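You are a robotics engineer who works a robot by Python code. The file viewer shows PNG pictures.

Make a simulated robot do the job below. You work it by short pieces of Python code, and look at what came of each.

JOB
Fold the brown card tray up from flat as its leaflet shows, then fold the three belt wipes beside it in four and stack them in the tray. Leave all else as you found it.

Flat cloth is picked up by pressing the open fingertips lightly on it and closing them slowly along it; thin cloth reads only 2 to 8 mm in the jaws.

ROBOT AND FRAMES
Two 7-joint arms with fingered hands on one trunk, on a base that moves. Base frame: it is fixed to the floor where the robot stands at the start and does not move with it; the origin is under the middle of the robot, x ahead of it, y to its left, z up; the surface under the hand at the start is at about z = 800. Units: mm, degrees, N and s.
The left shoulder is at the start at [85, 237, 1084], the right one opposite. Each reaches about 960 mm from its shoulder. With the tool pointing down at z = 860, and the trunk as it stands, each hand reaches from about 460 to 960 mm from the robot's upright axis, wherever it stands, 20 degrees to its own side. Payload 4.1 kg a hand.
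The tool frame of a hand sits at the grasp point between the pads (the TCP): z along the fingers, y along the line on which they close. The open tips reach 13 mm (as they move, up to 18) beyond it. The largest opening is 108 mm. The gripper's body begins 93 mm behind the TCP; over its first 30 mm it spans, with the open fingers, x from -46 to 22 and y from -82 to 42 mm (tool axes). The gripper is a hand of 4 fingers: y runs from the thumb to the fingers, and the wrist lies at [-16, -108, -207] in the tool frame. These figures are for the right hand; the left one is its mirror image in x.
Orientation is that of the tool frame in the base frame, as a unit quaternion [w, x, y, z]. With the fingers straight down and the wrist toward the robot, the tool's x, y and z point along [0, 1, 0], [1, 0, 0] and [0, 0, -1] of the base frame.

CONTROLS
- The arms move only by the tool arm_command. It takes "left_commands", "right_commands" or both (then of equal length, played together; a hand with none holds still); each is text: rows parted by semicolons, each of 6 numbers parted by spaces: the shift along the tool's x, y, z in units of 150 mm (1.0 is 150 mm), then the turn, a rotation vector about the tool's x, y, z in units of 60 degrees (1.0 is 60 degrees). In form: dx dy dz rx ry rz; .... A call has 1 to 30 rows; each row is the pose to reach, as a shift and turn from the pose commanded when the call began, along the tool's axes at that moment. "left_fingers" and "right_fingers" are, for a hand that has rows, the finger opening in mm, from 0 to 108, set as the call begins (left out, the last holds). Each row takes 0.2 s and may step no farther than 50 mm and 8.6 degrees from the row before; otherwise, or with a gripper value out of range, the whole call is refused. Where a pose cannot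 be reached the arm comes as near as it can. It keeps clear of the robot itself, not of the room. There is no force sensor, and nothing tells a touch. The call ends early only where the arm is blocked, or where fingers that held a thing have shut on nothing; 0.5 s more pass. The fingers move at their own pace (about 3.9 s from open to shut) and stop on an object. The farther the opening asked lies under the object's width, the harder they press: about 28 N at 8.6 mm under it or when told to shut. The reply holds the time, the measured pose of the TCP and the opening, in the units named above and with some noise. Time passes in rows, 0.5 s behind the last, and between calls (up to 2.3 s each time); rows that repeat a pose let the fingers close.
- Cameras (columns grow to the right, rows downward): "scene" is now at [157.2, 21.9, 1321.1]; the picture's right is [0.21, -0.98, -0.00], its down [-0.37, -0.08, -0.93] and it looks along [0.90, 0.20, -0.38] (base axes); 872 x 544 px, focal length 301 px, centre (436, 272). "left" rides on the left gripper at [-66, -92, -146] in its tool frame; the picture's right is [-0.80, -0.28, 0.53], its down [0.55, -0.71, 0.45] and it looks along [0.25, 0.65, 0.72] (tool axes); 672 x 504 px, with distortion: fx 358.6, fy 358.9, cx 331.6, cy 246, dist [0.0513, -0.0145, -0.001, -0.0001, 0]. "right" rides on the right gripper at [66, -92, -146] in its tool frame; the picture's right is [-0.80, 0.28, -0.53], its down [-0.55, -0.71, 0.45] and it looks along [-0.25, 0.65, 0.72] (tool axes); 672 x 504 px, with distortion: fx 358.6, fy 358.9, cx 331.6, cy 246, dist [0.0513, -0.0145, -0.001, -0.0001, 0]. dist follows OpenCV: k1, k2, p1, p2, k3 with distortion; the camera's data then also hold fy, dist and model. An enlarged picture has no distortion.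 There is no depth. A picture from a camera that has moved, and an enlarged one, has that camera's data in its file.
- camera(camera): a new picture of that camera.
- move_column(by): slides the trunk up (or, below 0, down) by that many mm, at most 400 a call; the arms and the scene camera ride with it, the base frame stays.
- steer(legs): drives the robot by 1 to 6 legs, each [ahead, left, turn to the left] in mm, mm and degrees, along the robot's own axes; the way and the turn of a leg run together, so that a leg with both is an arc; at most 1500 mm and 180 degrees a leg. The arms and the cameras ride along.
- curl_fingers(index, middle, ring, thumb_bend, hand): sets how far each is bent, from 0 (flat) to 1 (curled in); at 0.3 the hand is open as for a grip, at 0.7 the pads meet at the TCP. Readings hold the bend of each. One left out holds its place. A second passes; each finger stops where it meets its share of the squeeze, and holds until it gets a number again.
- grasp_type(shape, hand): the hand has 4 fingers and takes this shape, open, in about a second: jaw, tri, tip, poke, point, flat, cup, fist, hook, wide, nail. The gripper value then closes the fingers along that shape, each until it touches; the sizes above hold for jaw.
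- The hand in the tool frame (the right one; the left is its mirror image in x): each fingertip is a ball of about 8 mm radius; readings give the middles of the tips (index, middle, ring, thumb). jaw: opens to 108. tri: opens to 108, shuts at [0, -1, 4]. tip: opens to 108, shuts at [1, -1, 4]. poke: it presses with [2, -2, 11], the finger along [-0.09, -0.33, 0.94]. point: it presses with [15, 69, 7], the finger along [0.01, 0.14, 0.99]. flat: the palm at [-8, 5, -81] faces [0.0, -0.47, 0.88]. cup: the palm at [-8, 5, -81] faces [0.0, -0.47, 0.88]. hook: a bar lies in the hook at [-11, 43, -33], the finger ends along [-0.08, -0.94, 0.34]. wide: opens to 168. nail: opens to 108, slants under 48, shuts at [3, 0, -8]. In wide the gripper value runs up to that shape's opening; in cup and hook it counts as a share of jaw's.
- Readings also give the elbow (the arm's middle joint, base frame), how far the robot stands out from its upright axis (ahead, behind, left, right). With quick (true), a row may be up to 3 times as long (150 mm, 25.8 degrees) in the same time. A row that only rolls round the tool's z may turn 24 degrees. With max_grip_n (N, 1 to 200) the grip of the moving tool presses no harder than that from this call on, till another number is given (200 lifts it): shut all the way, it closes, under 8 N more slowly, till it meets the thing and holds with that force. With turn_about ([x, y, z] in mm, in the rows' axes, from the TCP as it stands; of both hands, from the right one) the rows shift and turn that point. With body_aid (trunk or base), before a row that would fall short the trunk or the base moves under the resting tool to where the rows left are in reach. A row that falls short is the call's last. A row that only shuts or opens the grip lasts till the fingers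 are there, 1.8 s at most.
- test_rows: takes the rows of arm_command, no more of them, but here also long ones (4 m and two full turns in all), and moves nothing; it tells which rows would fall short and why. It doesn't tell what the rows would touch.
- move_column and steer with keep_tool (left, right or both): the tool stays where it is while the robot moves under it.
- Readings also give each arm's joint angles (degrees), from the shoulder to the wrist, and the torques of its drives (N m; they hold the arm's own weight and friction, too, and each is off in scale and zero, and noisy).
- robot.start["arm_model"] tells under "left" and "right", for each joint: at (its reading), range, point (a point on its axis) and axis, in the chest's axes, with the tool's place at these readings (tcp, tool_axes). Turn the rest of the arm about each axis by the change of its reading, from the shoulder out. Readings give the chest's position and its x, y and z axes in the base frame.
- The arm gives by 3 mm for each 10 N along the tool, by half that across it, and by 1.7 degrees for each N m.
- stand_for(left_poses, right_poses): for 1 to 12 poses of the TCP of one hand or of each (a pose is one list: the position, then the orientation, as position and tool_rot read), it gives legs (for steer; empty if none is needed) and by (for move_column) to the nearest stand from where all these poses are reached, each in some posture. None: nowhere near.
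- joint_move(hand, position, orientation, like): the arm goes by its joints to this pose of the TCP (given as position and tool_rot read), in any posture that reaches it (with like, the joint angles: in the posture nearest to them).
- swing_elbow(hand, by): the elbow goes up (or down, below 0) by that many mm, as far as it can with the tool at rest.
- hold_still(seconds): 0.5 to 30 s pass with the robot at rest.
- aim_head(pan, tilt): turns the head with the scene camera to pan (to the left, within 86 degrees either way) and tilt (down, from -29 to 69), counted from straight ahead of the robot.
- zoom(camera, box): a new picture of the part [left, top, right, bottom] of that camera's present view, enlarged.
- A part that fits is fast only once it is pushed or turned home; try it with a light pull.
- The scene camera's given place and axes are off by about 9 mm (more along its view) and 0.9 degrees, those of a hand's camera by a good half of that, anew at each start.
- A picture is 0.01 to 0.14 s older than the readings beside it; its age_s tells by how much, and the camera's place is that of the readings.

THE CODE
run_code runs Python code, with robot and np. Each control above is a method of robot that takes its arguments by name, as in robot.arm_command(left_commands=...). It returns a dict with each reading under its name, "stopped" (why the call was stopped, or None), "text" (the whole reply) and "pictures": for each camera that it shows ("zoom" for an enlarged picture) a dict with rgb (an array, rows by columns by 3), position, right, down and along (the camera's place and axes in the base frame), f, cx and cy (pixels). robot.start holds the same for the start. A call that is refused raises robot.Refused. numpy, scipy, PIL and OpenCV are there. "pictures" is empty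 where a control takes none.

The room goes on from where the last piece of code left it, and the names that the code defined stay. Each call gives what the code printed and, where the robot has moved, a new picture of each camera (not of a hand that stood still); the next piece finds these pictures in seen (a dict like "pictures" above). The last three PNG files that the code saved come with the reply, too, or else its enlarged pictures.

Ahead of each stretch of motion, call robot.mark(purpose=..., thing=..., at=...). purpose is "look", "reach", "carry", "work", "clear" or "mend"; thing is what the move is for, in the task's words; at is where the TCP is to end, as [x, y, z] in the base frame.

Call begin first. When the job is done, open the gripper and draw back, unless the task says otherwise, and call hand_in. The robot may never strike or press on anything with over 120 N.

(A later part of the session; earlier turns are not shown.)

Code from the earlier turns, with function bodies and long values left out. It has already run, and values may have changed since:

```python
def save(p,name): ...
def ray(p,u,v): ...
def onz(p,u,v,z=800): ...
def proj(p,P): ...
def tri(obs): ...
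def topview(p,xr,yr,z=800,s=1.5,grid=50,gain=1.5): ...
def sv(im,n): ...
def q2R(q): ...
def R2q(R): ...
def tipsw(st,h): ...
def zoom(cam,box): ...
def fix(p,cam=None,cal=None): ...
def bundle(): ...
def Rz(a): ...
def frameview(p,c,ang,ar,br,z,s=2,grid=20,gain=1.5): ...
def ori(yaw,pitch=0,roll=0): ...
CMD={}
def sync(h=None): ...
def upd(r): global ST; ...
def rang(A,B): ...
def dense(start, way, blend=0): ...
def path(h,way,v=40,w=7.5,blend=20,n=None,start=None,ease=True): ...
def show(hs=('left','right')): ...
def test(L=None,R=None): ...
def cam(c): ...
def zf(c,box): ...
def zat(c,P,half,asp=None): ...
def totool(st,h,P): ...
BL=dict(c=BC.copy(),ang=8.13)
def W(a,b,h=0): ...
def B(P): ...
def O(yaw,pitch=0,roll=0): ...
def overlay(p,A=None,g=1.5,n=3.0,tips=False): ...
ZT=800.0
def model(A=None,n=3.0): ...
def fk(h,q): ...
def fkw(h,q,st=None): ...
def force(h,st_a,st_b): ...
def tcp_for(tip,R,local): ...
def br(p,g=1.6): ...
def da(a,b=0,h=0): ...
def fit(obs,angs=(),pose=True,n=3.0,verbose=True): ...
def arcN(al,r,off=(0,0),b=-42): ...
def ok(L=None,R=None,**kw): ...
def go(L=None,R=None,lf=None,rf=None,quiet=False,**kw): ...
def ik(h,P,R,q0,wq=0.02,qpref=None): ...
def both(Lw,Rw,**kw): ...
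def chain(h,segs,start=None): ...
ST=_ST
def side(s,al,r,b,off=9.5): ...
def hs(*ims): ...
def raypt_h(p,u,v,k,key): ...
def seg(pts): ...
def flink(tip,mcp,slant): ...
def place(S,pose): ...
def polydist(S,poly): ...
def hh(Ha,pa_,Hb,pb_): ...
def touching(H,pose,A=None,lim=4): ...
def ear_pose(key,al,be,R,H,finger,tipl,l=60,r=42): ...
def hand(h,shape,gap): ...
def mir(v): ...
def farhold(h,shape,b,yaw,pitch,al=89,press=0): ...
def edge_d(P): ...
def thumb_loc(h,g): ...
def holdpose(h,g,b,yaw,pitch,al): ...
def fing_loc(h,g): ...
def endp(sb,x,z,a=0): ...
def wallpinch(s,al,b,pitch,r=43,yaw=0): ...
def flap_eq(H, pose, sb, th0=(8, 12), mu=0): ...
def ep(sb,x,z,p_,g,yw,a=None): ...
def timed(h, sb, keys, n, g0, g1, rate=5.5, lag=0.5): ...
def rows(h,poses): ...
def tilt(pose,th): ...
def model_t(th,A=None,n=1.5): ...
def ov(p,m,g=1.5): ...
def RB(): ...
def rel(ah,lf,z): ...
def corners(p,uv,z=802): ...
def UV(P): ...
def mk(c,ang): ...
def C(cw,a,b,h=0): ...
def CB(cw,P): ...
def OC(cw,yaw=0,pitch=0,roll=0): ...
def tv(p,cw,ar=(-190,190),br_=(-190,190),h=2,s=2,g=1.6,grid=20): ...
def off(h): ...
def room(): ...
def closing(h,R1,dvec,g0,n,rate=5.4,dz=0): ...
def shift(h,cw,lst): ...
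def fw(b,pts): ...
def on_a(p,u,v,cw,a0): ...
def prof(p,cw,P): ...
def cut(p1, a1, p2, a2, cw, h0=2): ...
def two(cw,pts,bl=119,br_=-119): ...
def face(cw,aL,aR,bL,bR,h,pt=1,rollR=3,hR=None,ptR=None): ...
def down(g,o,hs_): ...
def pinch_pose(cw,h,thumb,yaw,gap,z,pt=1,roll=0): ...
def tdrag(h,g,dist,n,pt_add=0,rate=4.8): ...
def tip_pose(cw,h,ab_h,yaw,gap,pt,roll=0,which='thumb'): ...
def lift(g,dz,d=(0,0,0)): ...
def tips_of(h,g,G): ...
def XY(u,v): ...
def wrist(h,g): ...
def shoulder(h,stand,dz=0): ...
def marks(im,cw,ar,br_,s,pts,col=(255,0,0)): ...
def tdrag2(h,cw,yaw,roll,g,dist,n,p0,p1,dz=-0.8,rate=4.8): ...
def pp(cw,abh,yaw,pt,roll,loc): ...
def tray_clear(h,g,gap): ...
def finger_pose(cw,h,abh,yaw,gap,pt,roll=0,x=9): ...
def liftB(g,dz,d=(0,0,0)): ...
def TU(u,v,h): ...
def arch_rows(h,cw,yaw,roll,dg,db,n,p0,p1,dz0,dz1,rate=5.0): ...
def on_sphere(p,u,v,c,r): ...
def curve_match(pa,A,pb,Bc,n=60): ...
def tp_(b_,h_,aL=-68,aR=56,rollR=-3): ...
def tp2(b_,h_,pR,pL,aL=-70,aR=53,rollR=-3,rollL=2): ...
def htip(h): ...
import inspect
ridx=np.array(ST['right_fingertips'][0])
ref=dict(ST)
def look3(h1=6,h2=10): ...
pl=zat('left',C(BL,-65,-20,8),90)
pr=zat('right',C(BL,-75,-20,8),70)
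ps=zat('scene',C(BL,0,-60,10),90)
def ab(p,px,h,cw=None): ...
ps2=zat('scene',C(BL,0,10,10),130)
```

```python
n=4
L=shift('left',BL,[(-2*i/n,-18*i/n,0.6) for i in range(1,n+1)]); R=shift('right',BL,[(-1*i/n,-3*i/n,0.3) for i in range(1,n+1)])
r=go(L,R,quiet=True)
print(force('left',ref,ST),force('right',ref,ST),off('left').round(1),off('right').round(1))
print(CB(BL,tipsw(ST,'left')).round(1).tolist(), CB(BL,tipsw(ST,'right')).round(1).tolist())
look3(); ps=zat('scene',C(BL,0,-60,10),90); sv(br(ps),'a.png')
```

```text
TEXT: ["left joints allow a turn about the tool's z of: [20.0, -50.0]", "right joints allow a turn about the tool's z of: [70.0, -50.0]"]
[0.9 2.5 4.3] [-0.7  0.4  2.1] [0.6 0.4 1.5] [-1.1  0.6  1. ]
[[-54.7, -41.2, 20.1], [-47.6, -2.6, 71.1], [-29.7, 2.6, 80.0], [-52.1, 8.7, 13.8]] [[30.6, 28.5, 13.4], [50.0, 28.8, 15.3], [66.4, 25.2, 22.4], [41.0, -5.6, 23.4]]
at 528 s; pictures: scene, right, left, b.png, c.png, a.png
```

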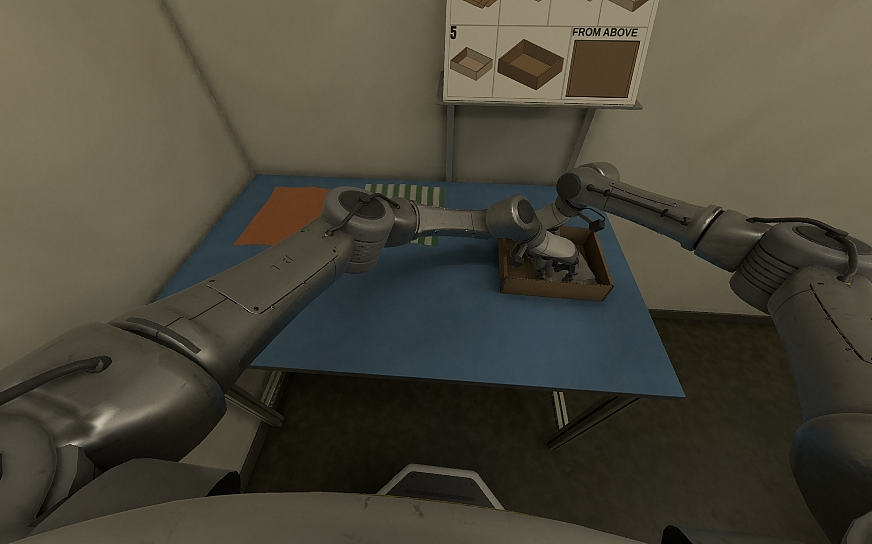

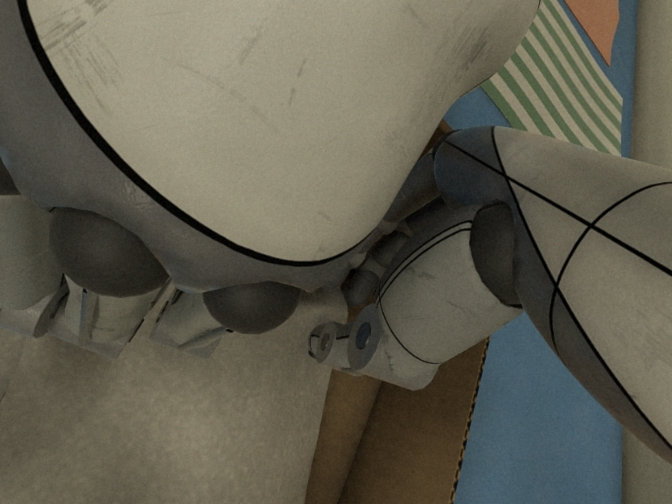

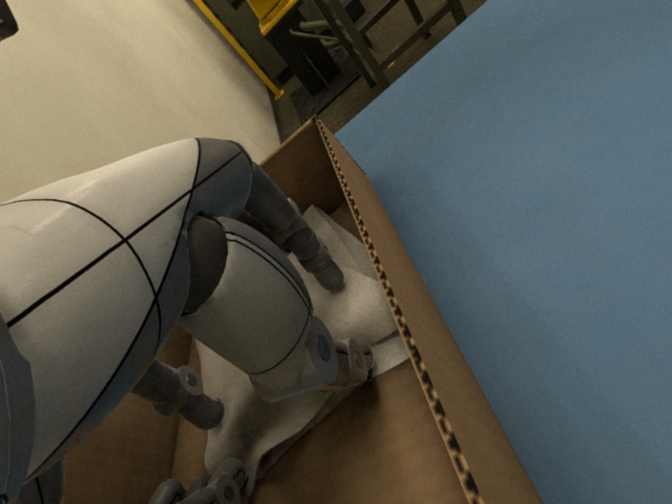

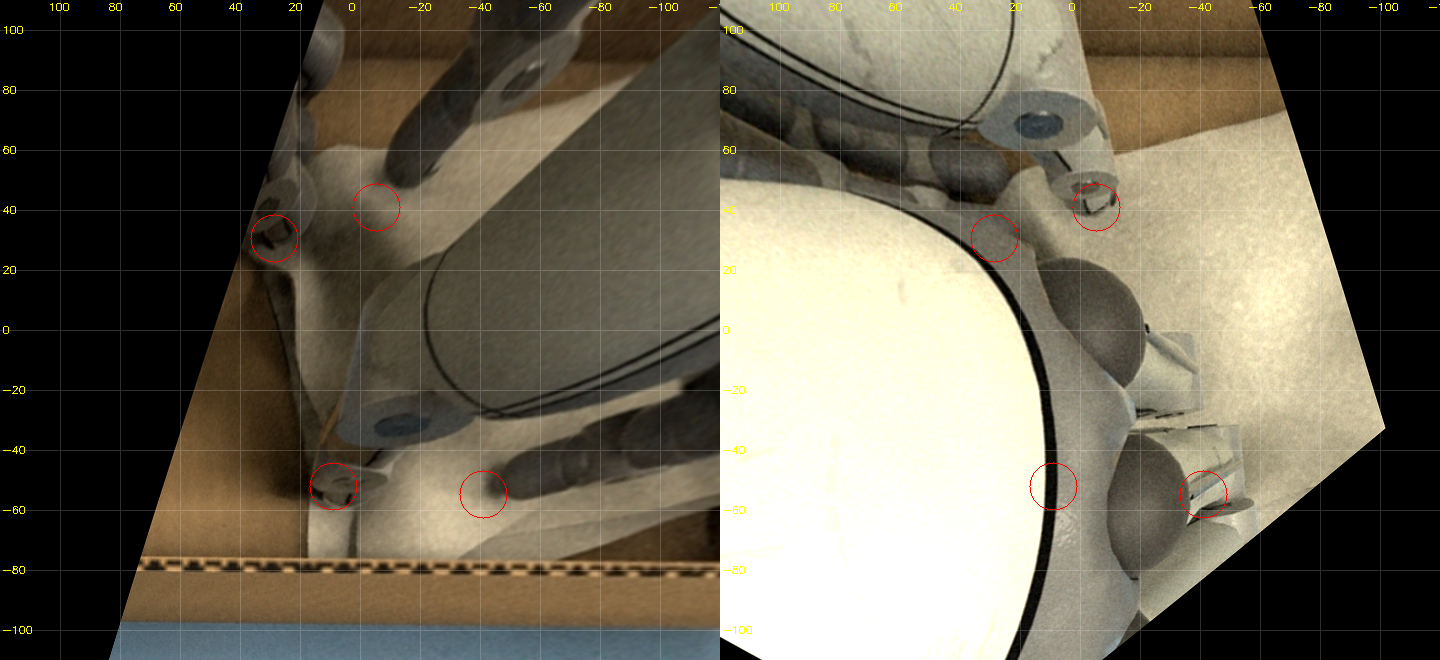

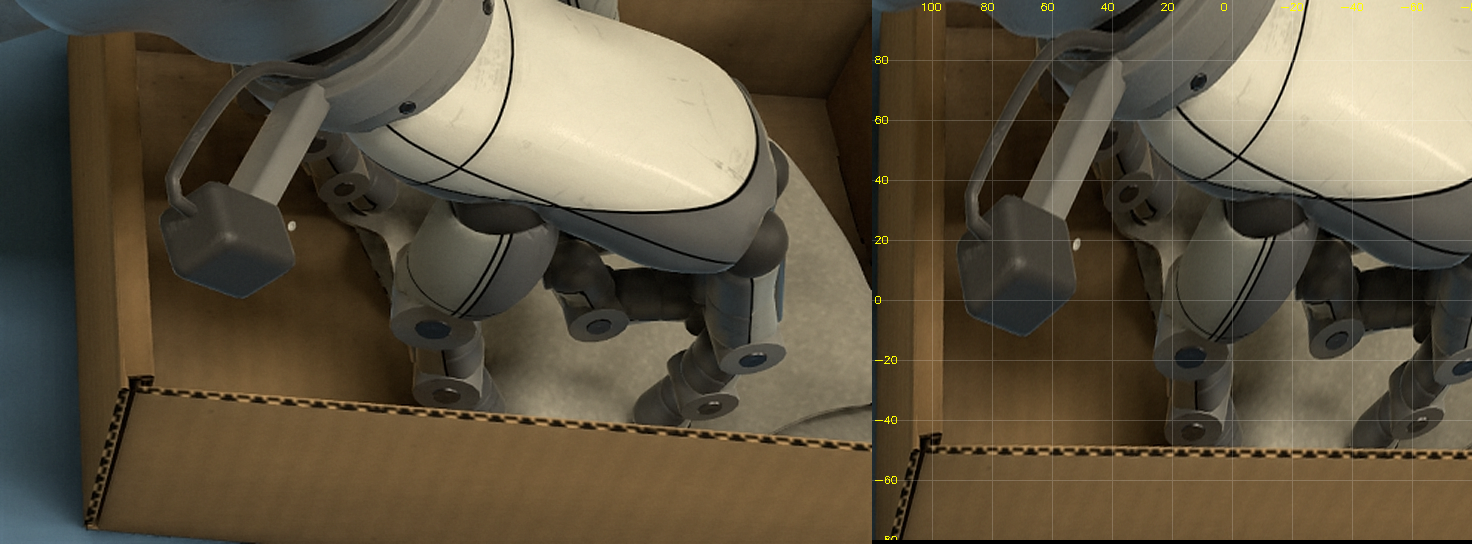

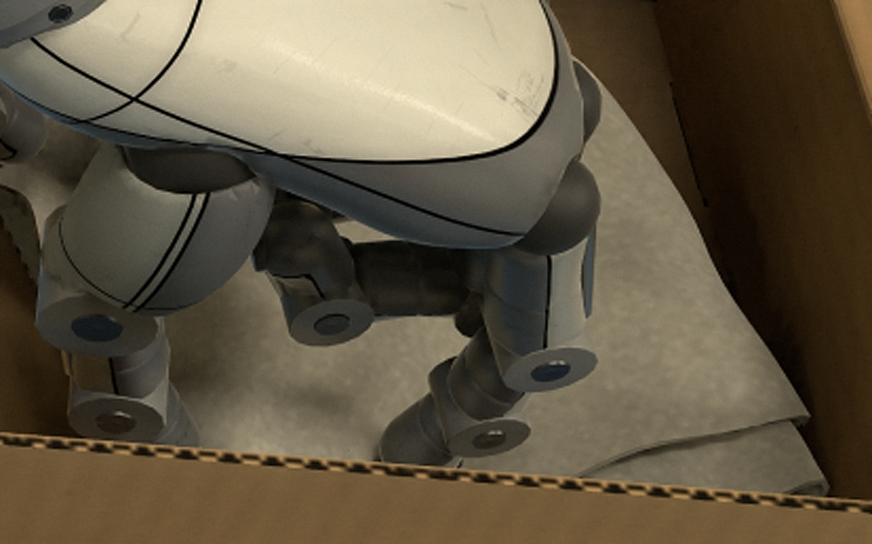

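```python
cl,cr=CMD['left'],CMD['right']
l1=liftB(cl,0.2,(-2,-24,0)); r1=liftB(cr,0.3,(-4,-24,0))
Lh=[liftB(cl,7),liftB(cl,14,(-1,-8,0)),liftB(cl,14,(-2,-20,0)),liftB(l1,7),liftB(l1,1.5),l1]
Rh=[liftB(cr,10),liftB(cr,20,(-1,-8,0)),liftB(cr,20,(-3,-20,0)),liftB(r1,10),liftB(r1,2.5),r1]
n=8
Ld=[liftB(l1,0,(12*i/n,48*i/n,0)) for i in range(1,n+1)]; Rd=[liftB(r1,0,(16*i/n,31*i/n,0)) for i in range(1,n+1)]
print(ok(Lh+Ld,Rh+Rd),[round(hh(hand('left','jaw',34),a,hand('right','jaw',24),b)) for a,b in zip([cl]+Lh+Ld,[cr]+Rh+Rd)],[tray_clear('left',a,34) for a in (l1,Ld[-1])],[tray_clear('right',a,24) for a in (r1,Rd[-1])])
```

```text
(True, ['every row is in reach']) [23, 24, 24, 23, 22, 22, 21, 22, 23, 24, 25, 26, 27, 27, 28] [{'near': 18, 'far': 115, 'left': 70, 'right': 26, 'floor': 4}, {'near': 29, 'far': 103, 'left': 48, 'right': 74, 'floor': 4}] [{'near': 104, 'far': 23, 'left': 66, 'right': 73, 'floor': 4}, {'near': 111, 'far': 7, 'left': 36, 'right': 104, 'floor': 4}]
at 528 s; pictures: scene
```

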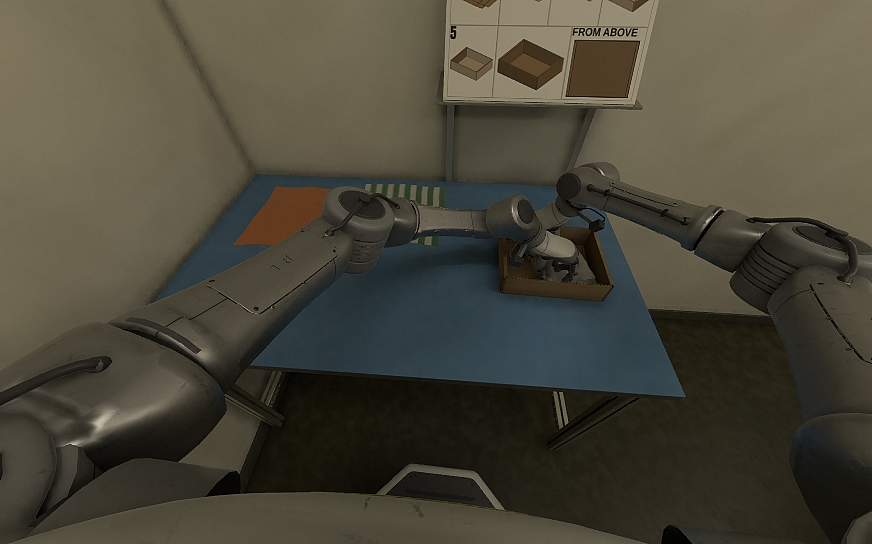

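```python
robot.mark(purpose='work',thing='white belt wipe',at=[float(x) for x in Ld[-1][0].round()])
r=go(Lh+Ld[:4],Rh+Rd[:4],quiet=True)
print(force('left',ref,ST),force('right',ref,ST),off('left').round(1),off('right').round(1),ST['right_finger_gap'],ST['left_finger_gap'])
print(CB(BL,tipsw(ST,'left')).round(1).tolist(), CB(BL,tipsw(ST,'right')).round(1).tolist())
look3(); ps=zat('scene',C(BL,0,-60,10),90); sv(br(ps),'a.png')
```

```text
TEXT: ["left joints allow a turn about the tool's z of: [20.0, -50.0]", "right joints allow a turn about the tool's z of: [80.0, -50.0]"]
[ 0.5 -2.6  6.6] [ 0.3 -0.9  3.1] [-0.1 -1.2  2.5] [-0.9 -0.1  1.8] 33.1 32.2
[[-51.7, -42.6, 21.4], [-44.5, -3.9, 72.3], [-26.6, 1.4, 81.1], [-50.5, 5.7, 15.6]] [[35.8, 25.8, 13.2], [54.4, 28.7, 14.6], [70.5, 30.5, 20.1], [45.5, -20.3, 25.7]]
at 532 s; pictures: scene, right, left, b.png, c.png, a.png
```

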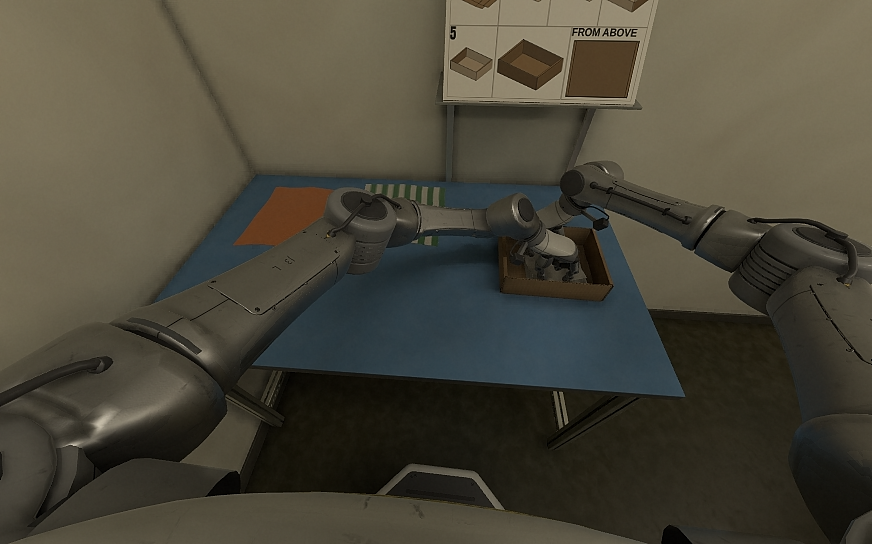

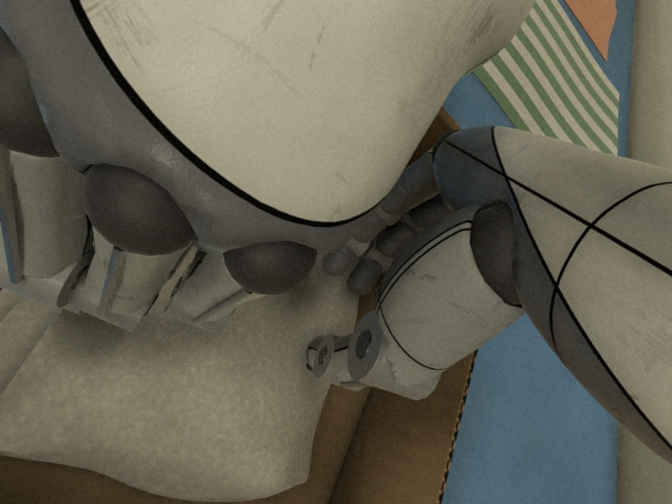

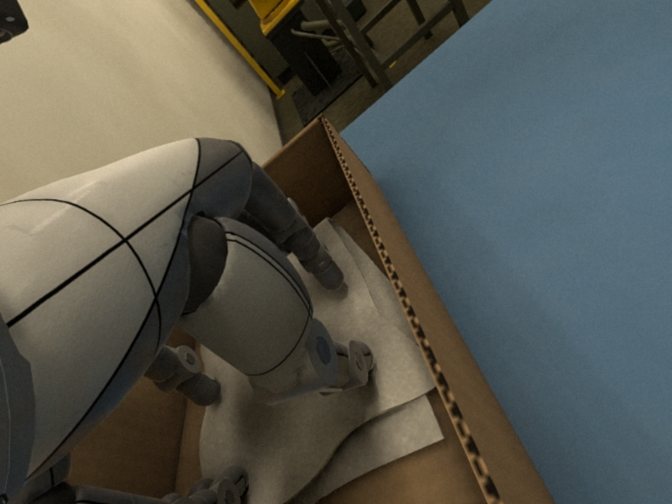

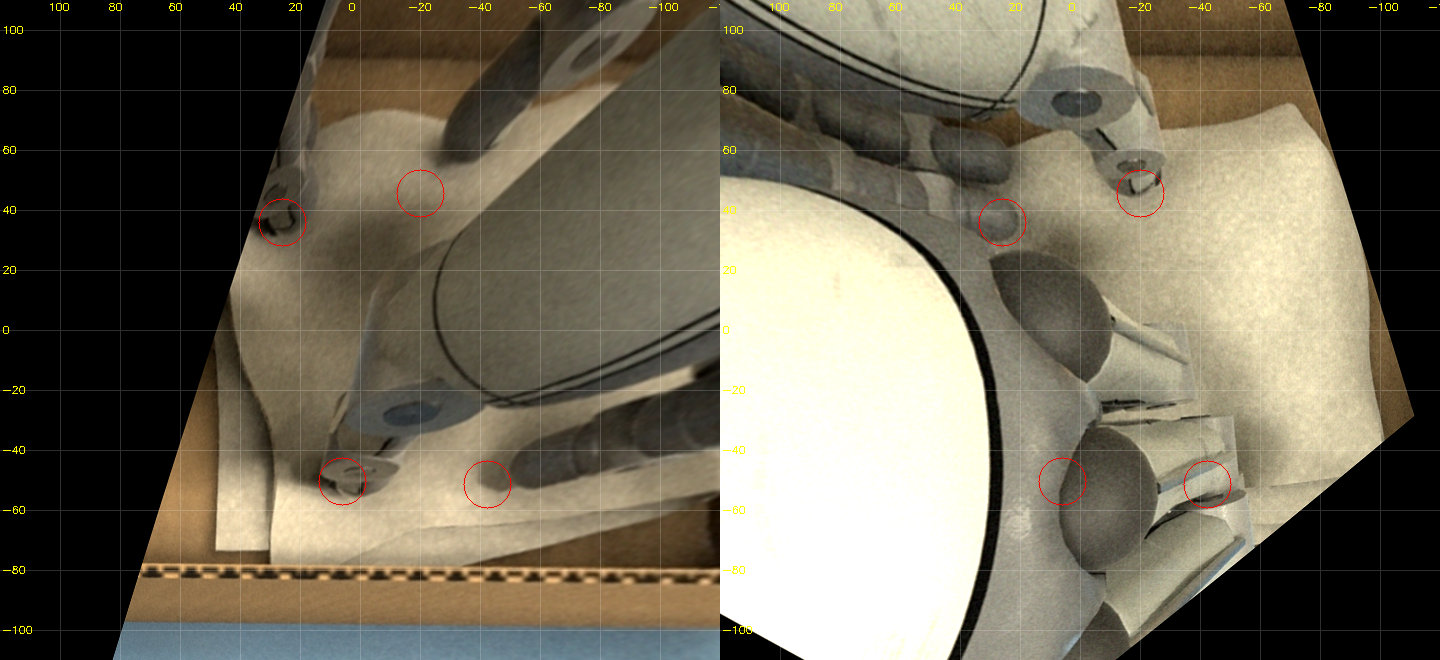

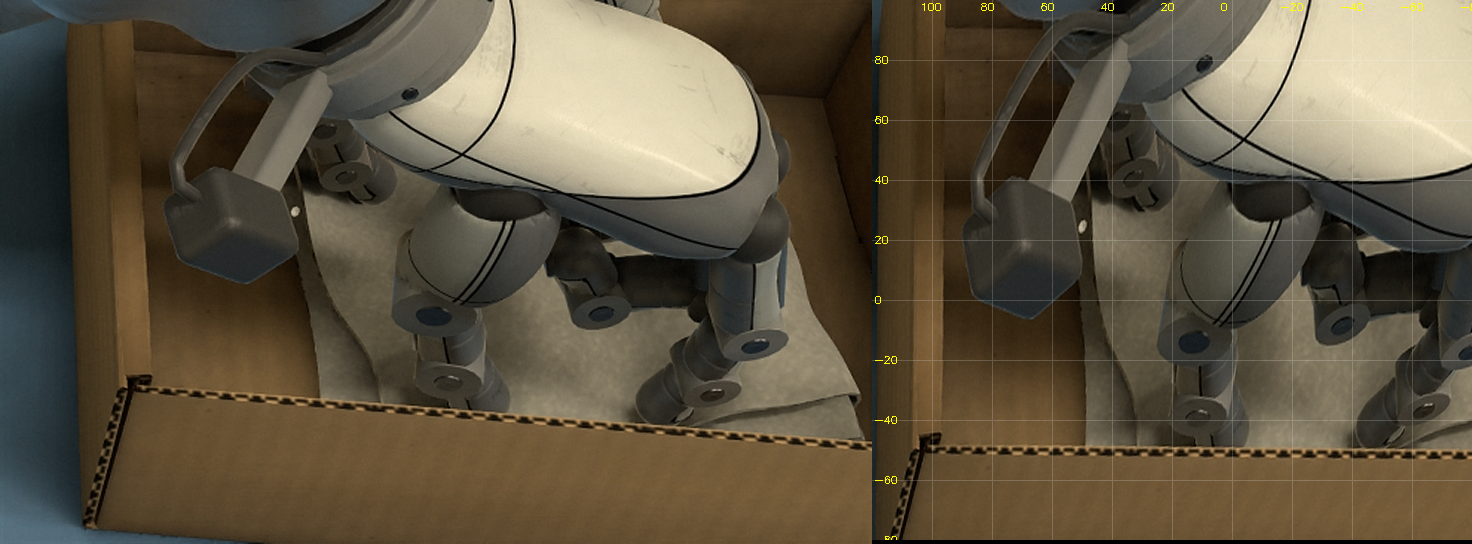

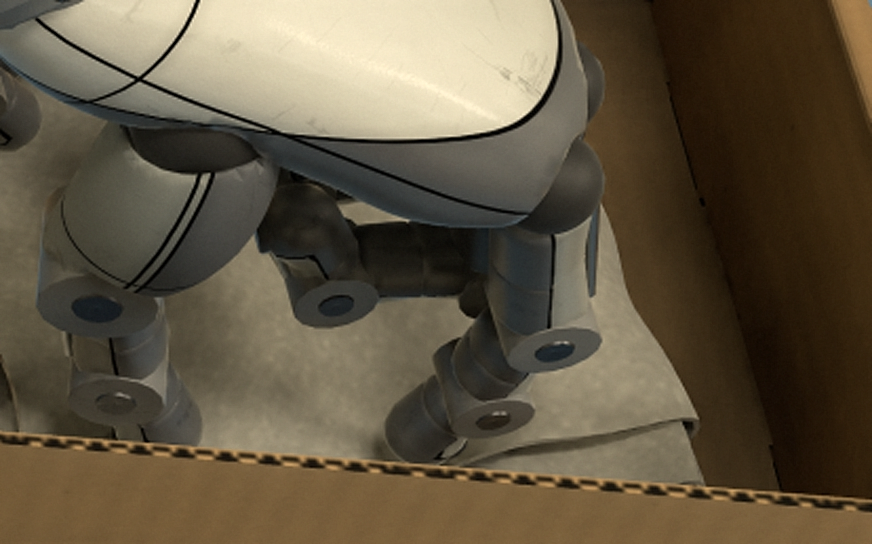

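```python
Lx=[liftB(g,0.8) for g in Ld[4:]]; Rx=Rd[4:]
Lu=[liftB(Lx[-1],z) for z in (5,20,45)]; Ru=[liftB(Rx[-1],z,(-d,0,0)) for z,d in ((5,0),(20,1),(45,2))]
r=go(Lx+Lu,Rx+Ru,quiet=True)
robot.mark(purpose='clear',thing='white belt wipe',at=[float(x) for x in Ru[-1][0].round()])
look3(); pl=zat('left',C(BL,-45,30,8),110); pr=zat('right',C(BL,-10,0,8),130); sv(hs(br(pl),br(pr,2)),'a.png')
```

```text
TEXT: ["left joints allow a turn about the tool's z of: [30.0, -60.0]", "right joints allow a turn about the tool's z of: [80.0, -50.0]"]
at 534 s; pictures: scene, right, left, b.png, c.png, a.png
```

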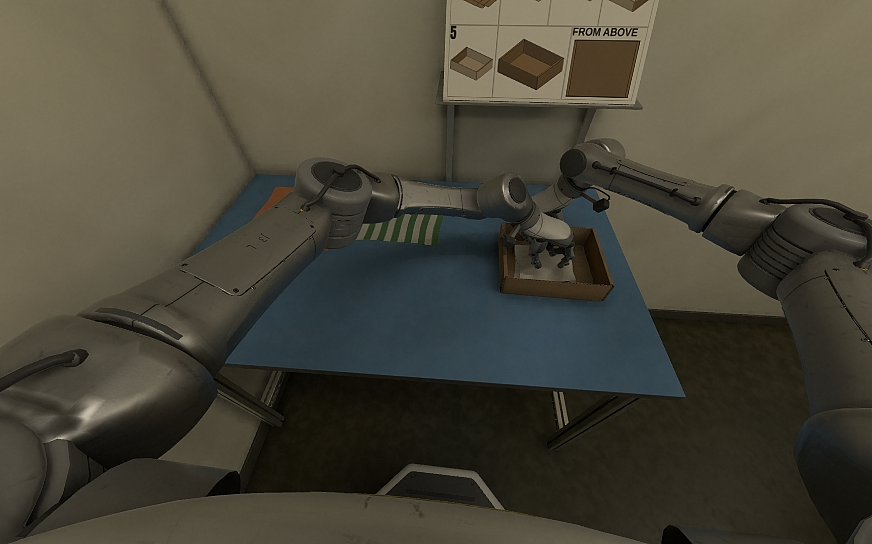

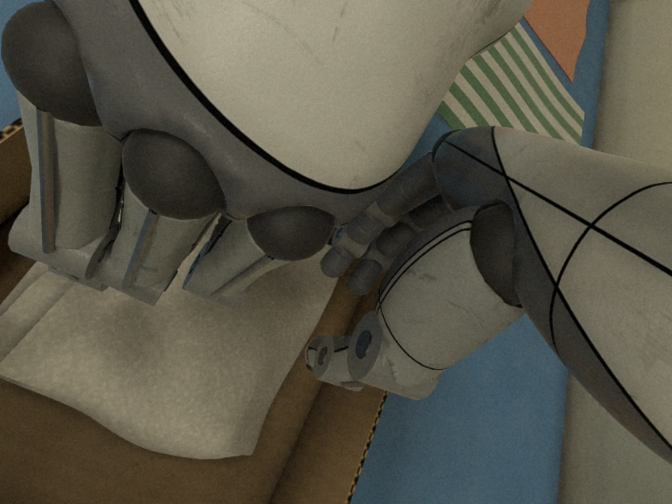

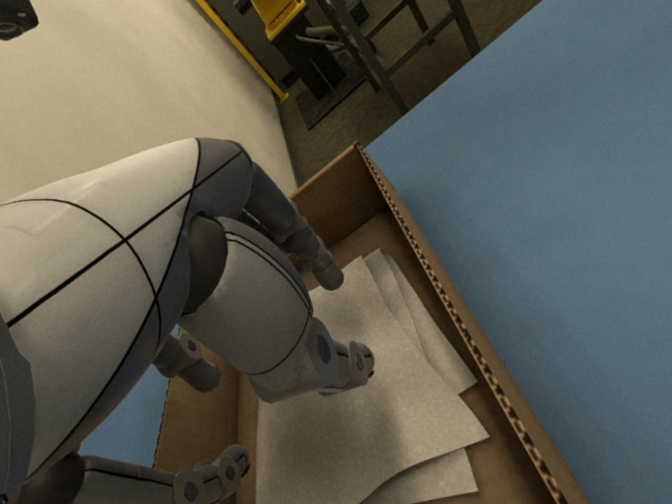

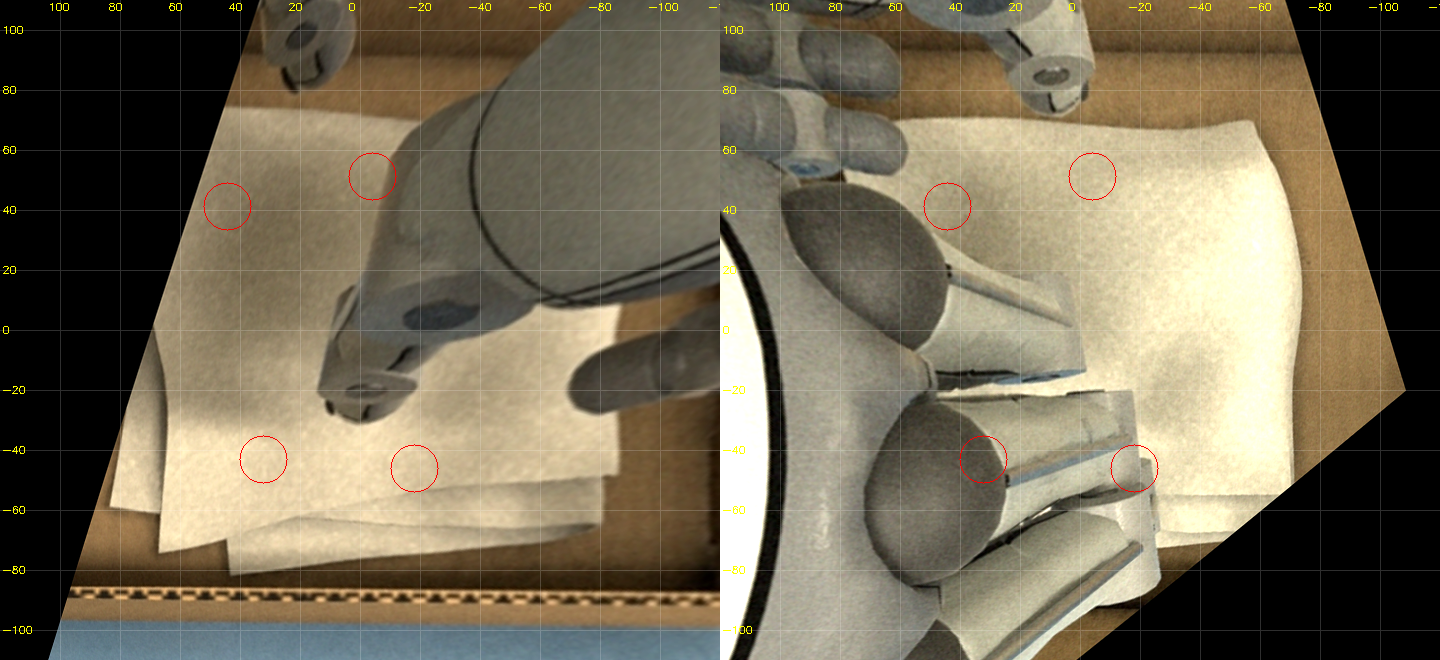

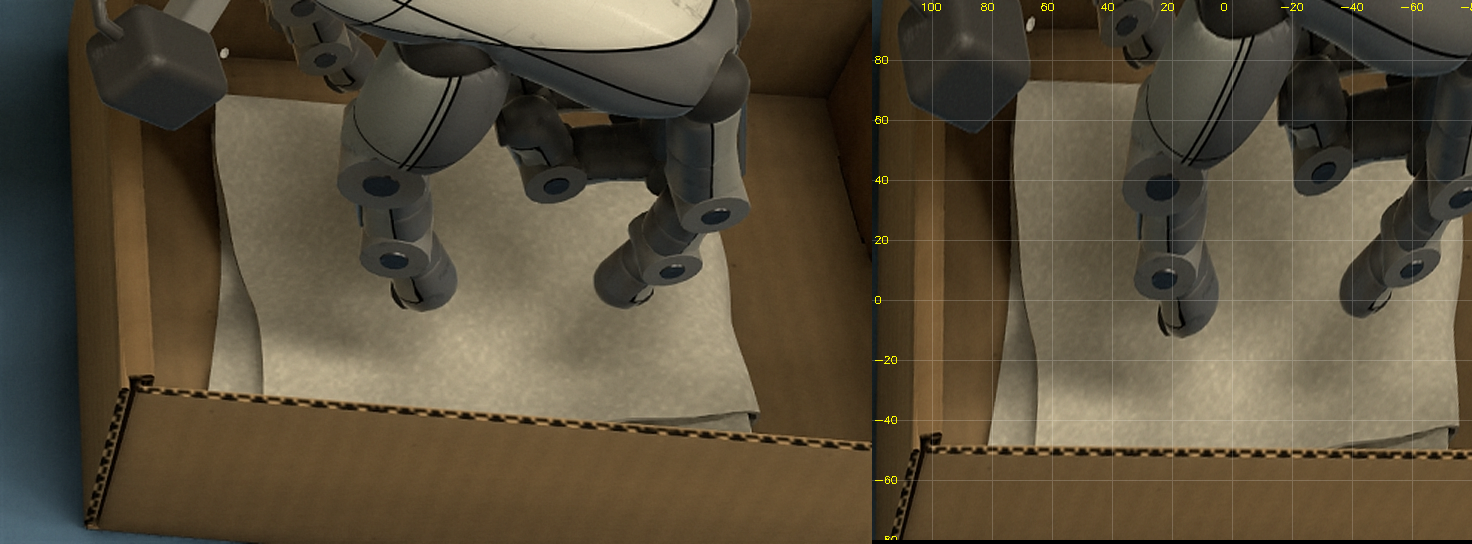

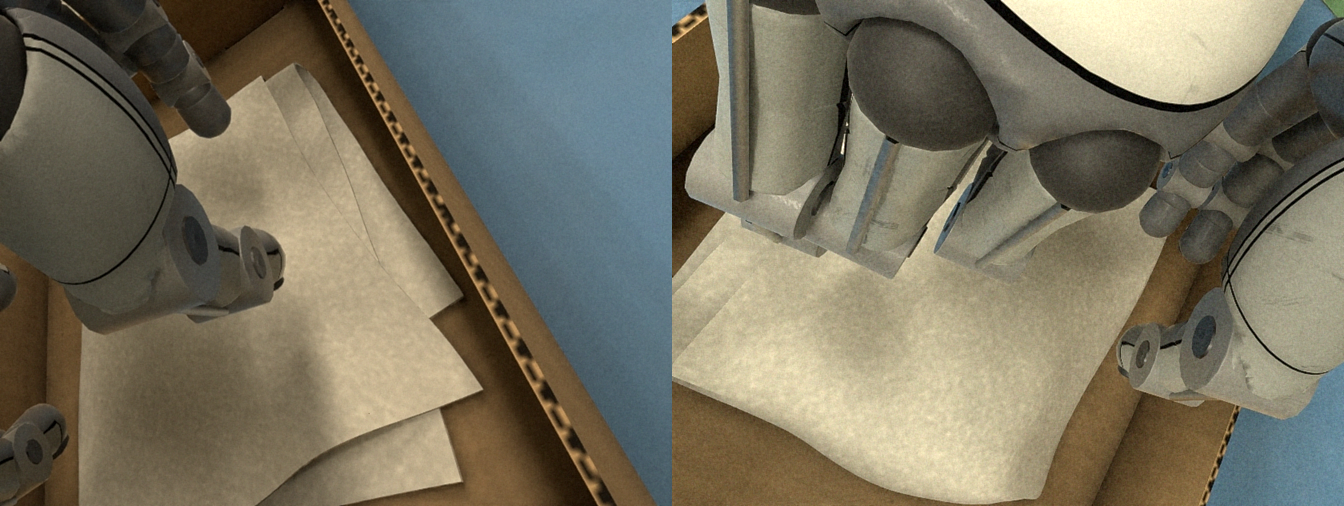

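```python
for G,pt in ((34,10),(60,7),(70,6)):
    loc=np.array([1.2,-G/2-7.6,3.0]); g=pp(BL,(-46,75,11),-90,pt,2,loc)
    print(G,pt,tray_clear('left',g,G),tray_clear('left',liftB(g,0,(-16,-40,0)),G),CB(BL,g[0]+g[1]@np.array([0.5,G/2+8,3.5])).round())
g=pp(BL,(46,63,11),90,-13,-6,ridx); print(tray_clear('right',g,34))
print(ST['left_fingertips'],ST['right_fingertips'])
```

```text
34 10 {'near': 27, 'far': 105, 'left': 7, 'right': 117, 'floor': 2} {'near': 11, 'far': 121, 'left': 45, 'right': 77, 'floor': 2} [[-47.  26.  19.]]
60 7 {'near': 27, 'far': 105, 'left': 20, 'right': 95, 'floor': 3} {'near': 11, 'far': 121, 'left': 59, 'right': 55, 'floor': 3} [[-47.  -0.  20.]]
70 6 {'near': 27, 'far': 105, 'left': 24, 'right': 87, 'floor': 3} {'near': 11, 'far': 121, 'left': 63, 'right': 47, 'floor': 3} [[-47. -10.  19.]]
{'near': 113, 'far': 5, 'left': 16, 'right': 119, 'floor': 4}
[[-0.3, 25.3, 5.1], [9.1, -4.1, -51.3], [27.4, -7.8, -60.2], [2.7, -25.5, 2.7]] [[8.8, 25.2, 5.1], [-10.4, 25.3, 4.0], [-27.1, 25.8, 0.1], [-1.6, -25.0, 3.1]]
at 534 s; pictures: none, as the robot has not moved
```

```python
G=60; loc=np.array([2.5,-G/2-7.8,2.8]); gl2=pp(BL,(-46,75,11),-90,7,2,loc); gr2=pp(BL,(42,62,11),90,-13,-7,ridx)
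robot.mark(purpose='mend',thing='white belt wipe',at=[float(x) for x in gl2[0].round()])
L,R=both([liftB(gl2,30),liftB(gl2,9)],[liftB(gr2,38),liftB(gr2,14)],v=18,blend=10)
print(len(L),min(round(hh(hand('left','jaw',G),a,hand('right','jaw',34),b)) for a,b in zip(L,R)))
r=go(L+[liftB(gl2,3),liftB(gl2,0.6),liftB(gl2,0.4)],R+[liftB(gr2,5),liftB(gr2,0),liftB(gr2,-1.5)],lf=G,quiet=True)
print(force('left',ref,ST),force('right',ref,ST),off('left').round(1),off('right').round(1),ST['right_finger_gap'],ST['left_finger_gap'])
print(CB(BL,tipsw(ST,'left')).round(1).tolist(), CB(BL,tipsw(ST,'right')).round(1).tolist())
look3()
```

```text
4 27
TEXT: ["left joints allow a turn about the tool's z of: [30.0, -50.0]", "right joints allow a turn about the tool's z of: [80.0, -50.0]"]
[ 0.7 -0.8  2.7] [-0.   0.1  4.2] [-0.2 -0.   1.4] [-0.9  1.3  2.7] 33.4 61.6
[[-48.8, 0.0, 19.6], [-41.4, 47.9, 70.8], [-23.4, 52.8, 79.8], [-44.9, 75.7, 12.8]] [[40.4, 61.0, 13.3], [60.3, 62.7, 15.6], [76.4, 65.6, 21.3], [51.7, 14.6, 26.3]]
at 536 s; pictures: scene, right, left, b.png, c.png
```

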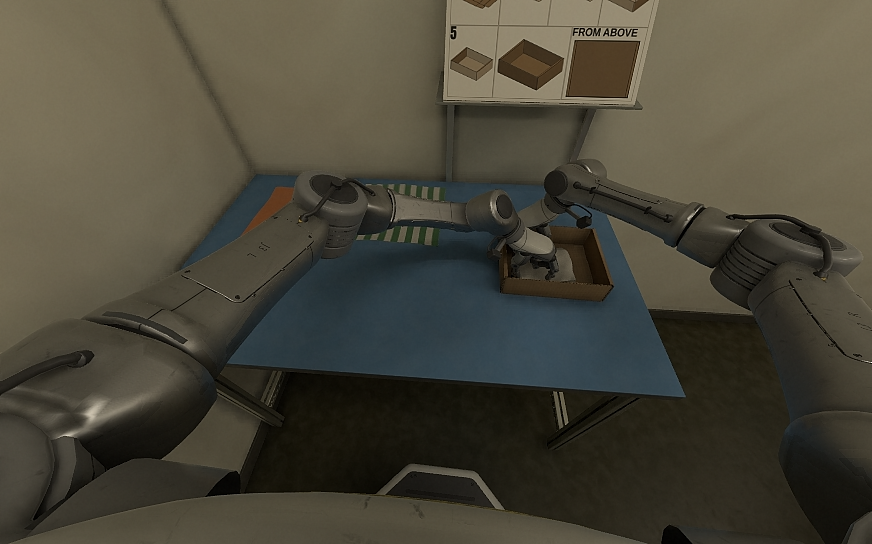

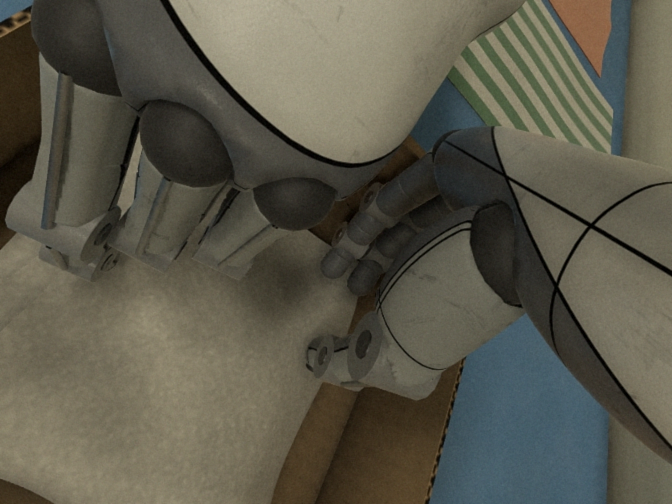

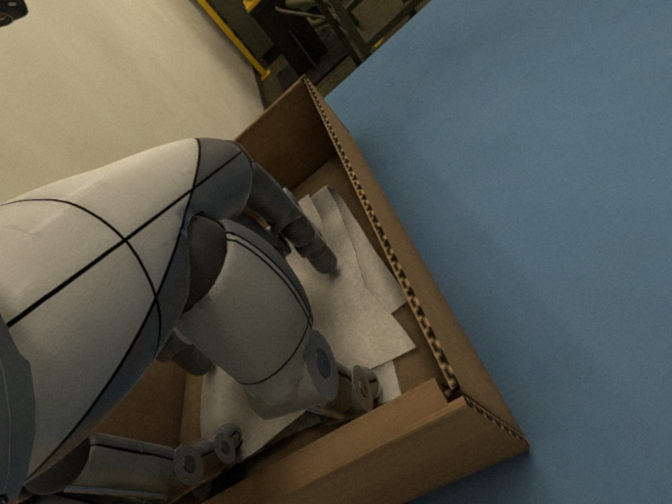

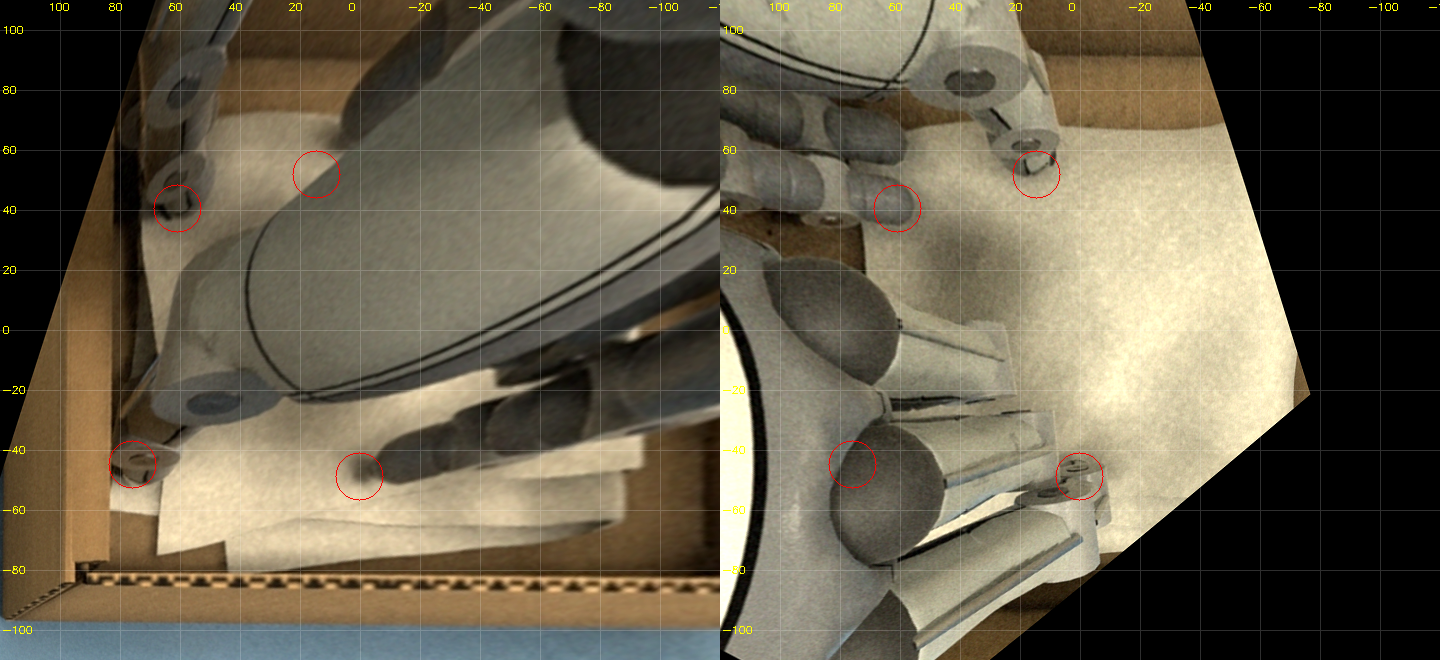

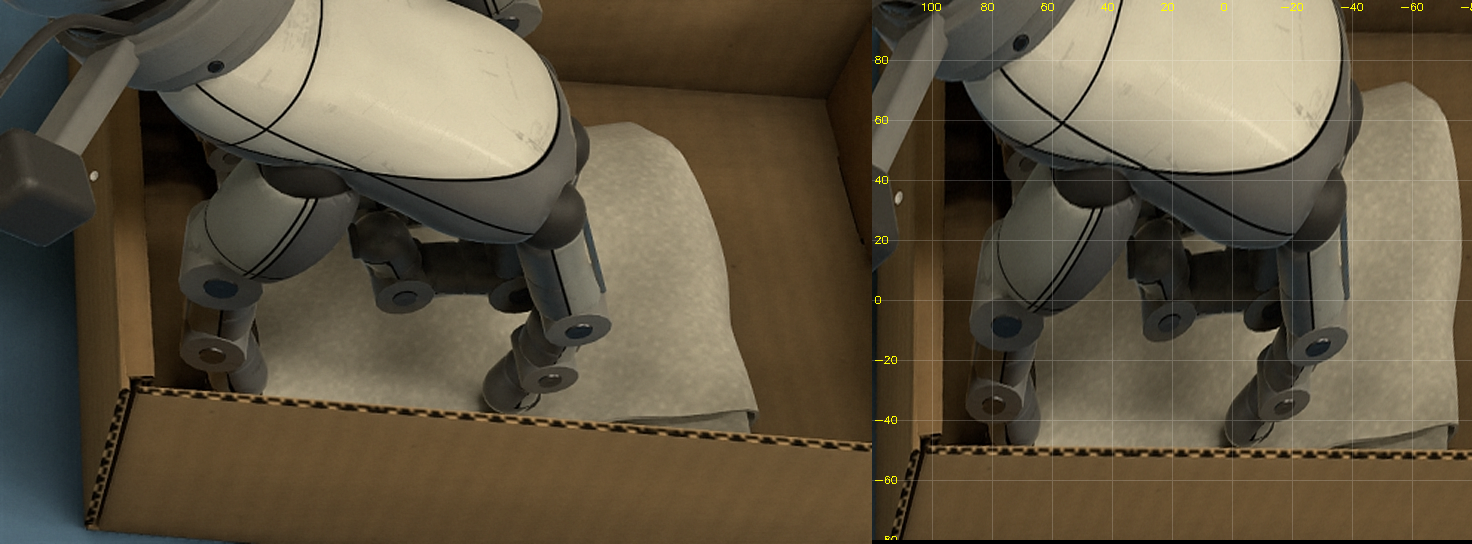

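```python
n=7
L=shift('left',BL,[(-14*i/n,-34*i/n,0) for i in range(1,n+1)]); R=shift('right',BL,[(-9*i/n,-13*i/n,0.7) for i in range(1,n+1)])
robot.mark(purpose='work',thing='white belt wipe',at=[float(x) for x in L[-1][0].round()])
r=go(L,R,quiet=True)
print(force('left',ref,ST),force('right',ref,ST),off('left').round(1),off('right').round(1),ST['right_finger_gap'],ST['left_finger_gap'])
print(CB(BL,tipsw(ST,'left')).round(1).tolist(), CB(BL,tipsw(ST,'right')).round(1).tolist())
look3();pl=zat('left',C(BL,-65,0,8),100); sv(br(pl),'a.png')
```

```text
TEXT: ["left joints allow a turn about the tool's z of: [30.0, -50.0]", "right joints allow a turn about the tool's z of: [70.0, -60.0]"]
[0.1 0.3 4.2] [0.2 1.  3.5] [0.3 0.2 1.3] [-1.   0.4  1.7] 35.0 60.5
[[-62.4, -33.9, 19.4], [-54.9, 13.9, 70.8], [-36.9, 18.7, 79.8], [-58.4, 38.8, 12.9]] [[31.9, 47.8, 14.1], [51.2, 50.0, 15.4], [67.3, 51.7, 20.8], [42.5, 0.7, 26.1]]
at 537 s; pictures: scene, right, left, b.png, c.png, a.png
```

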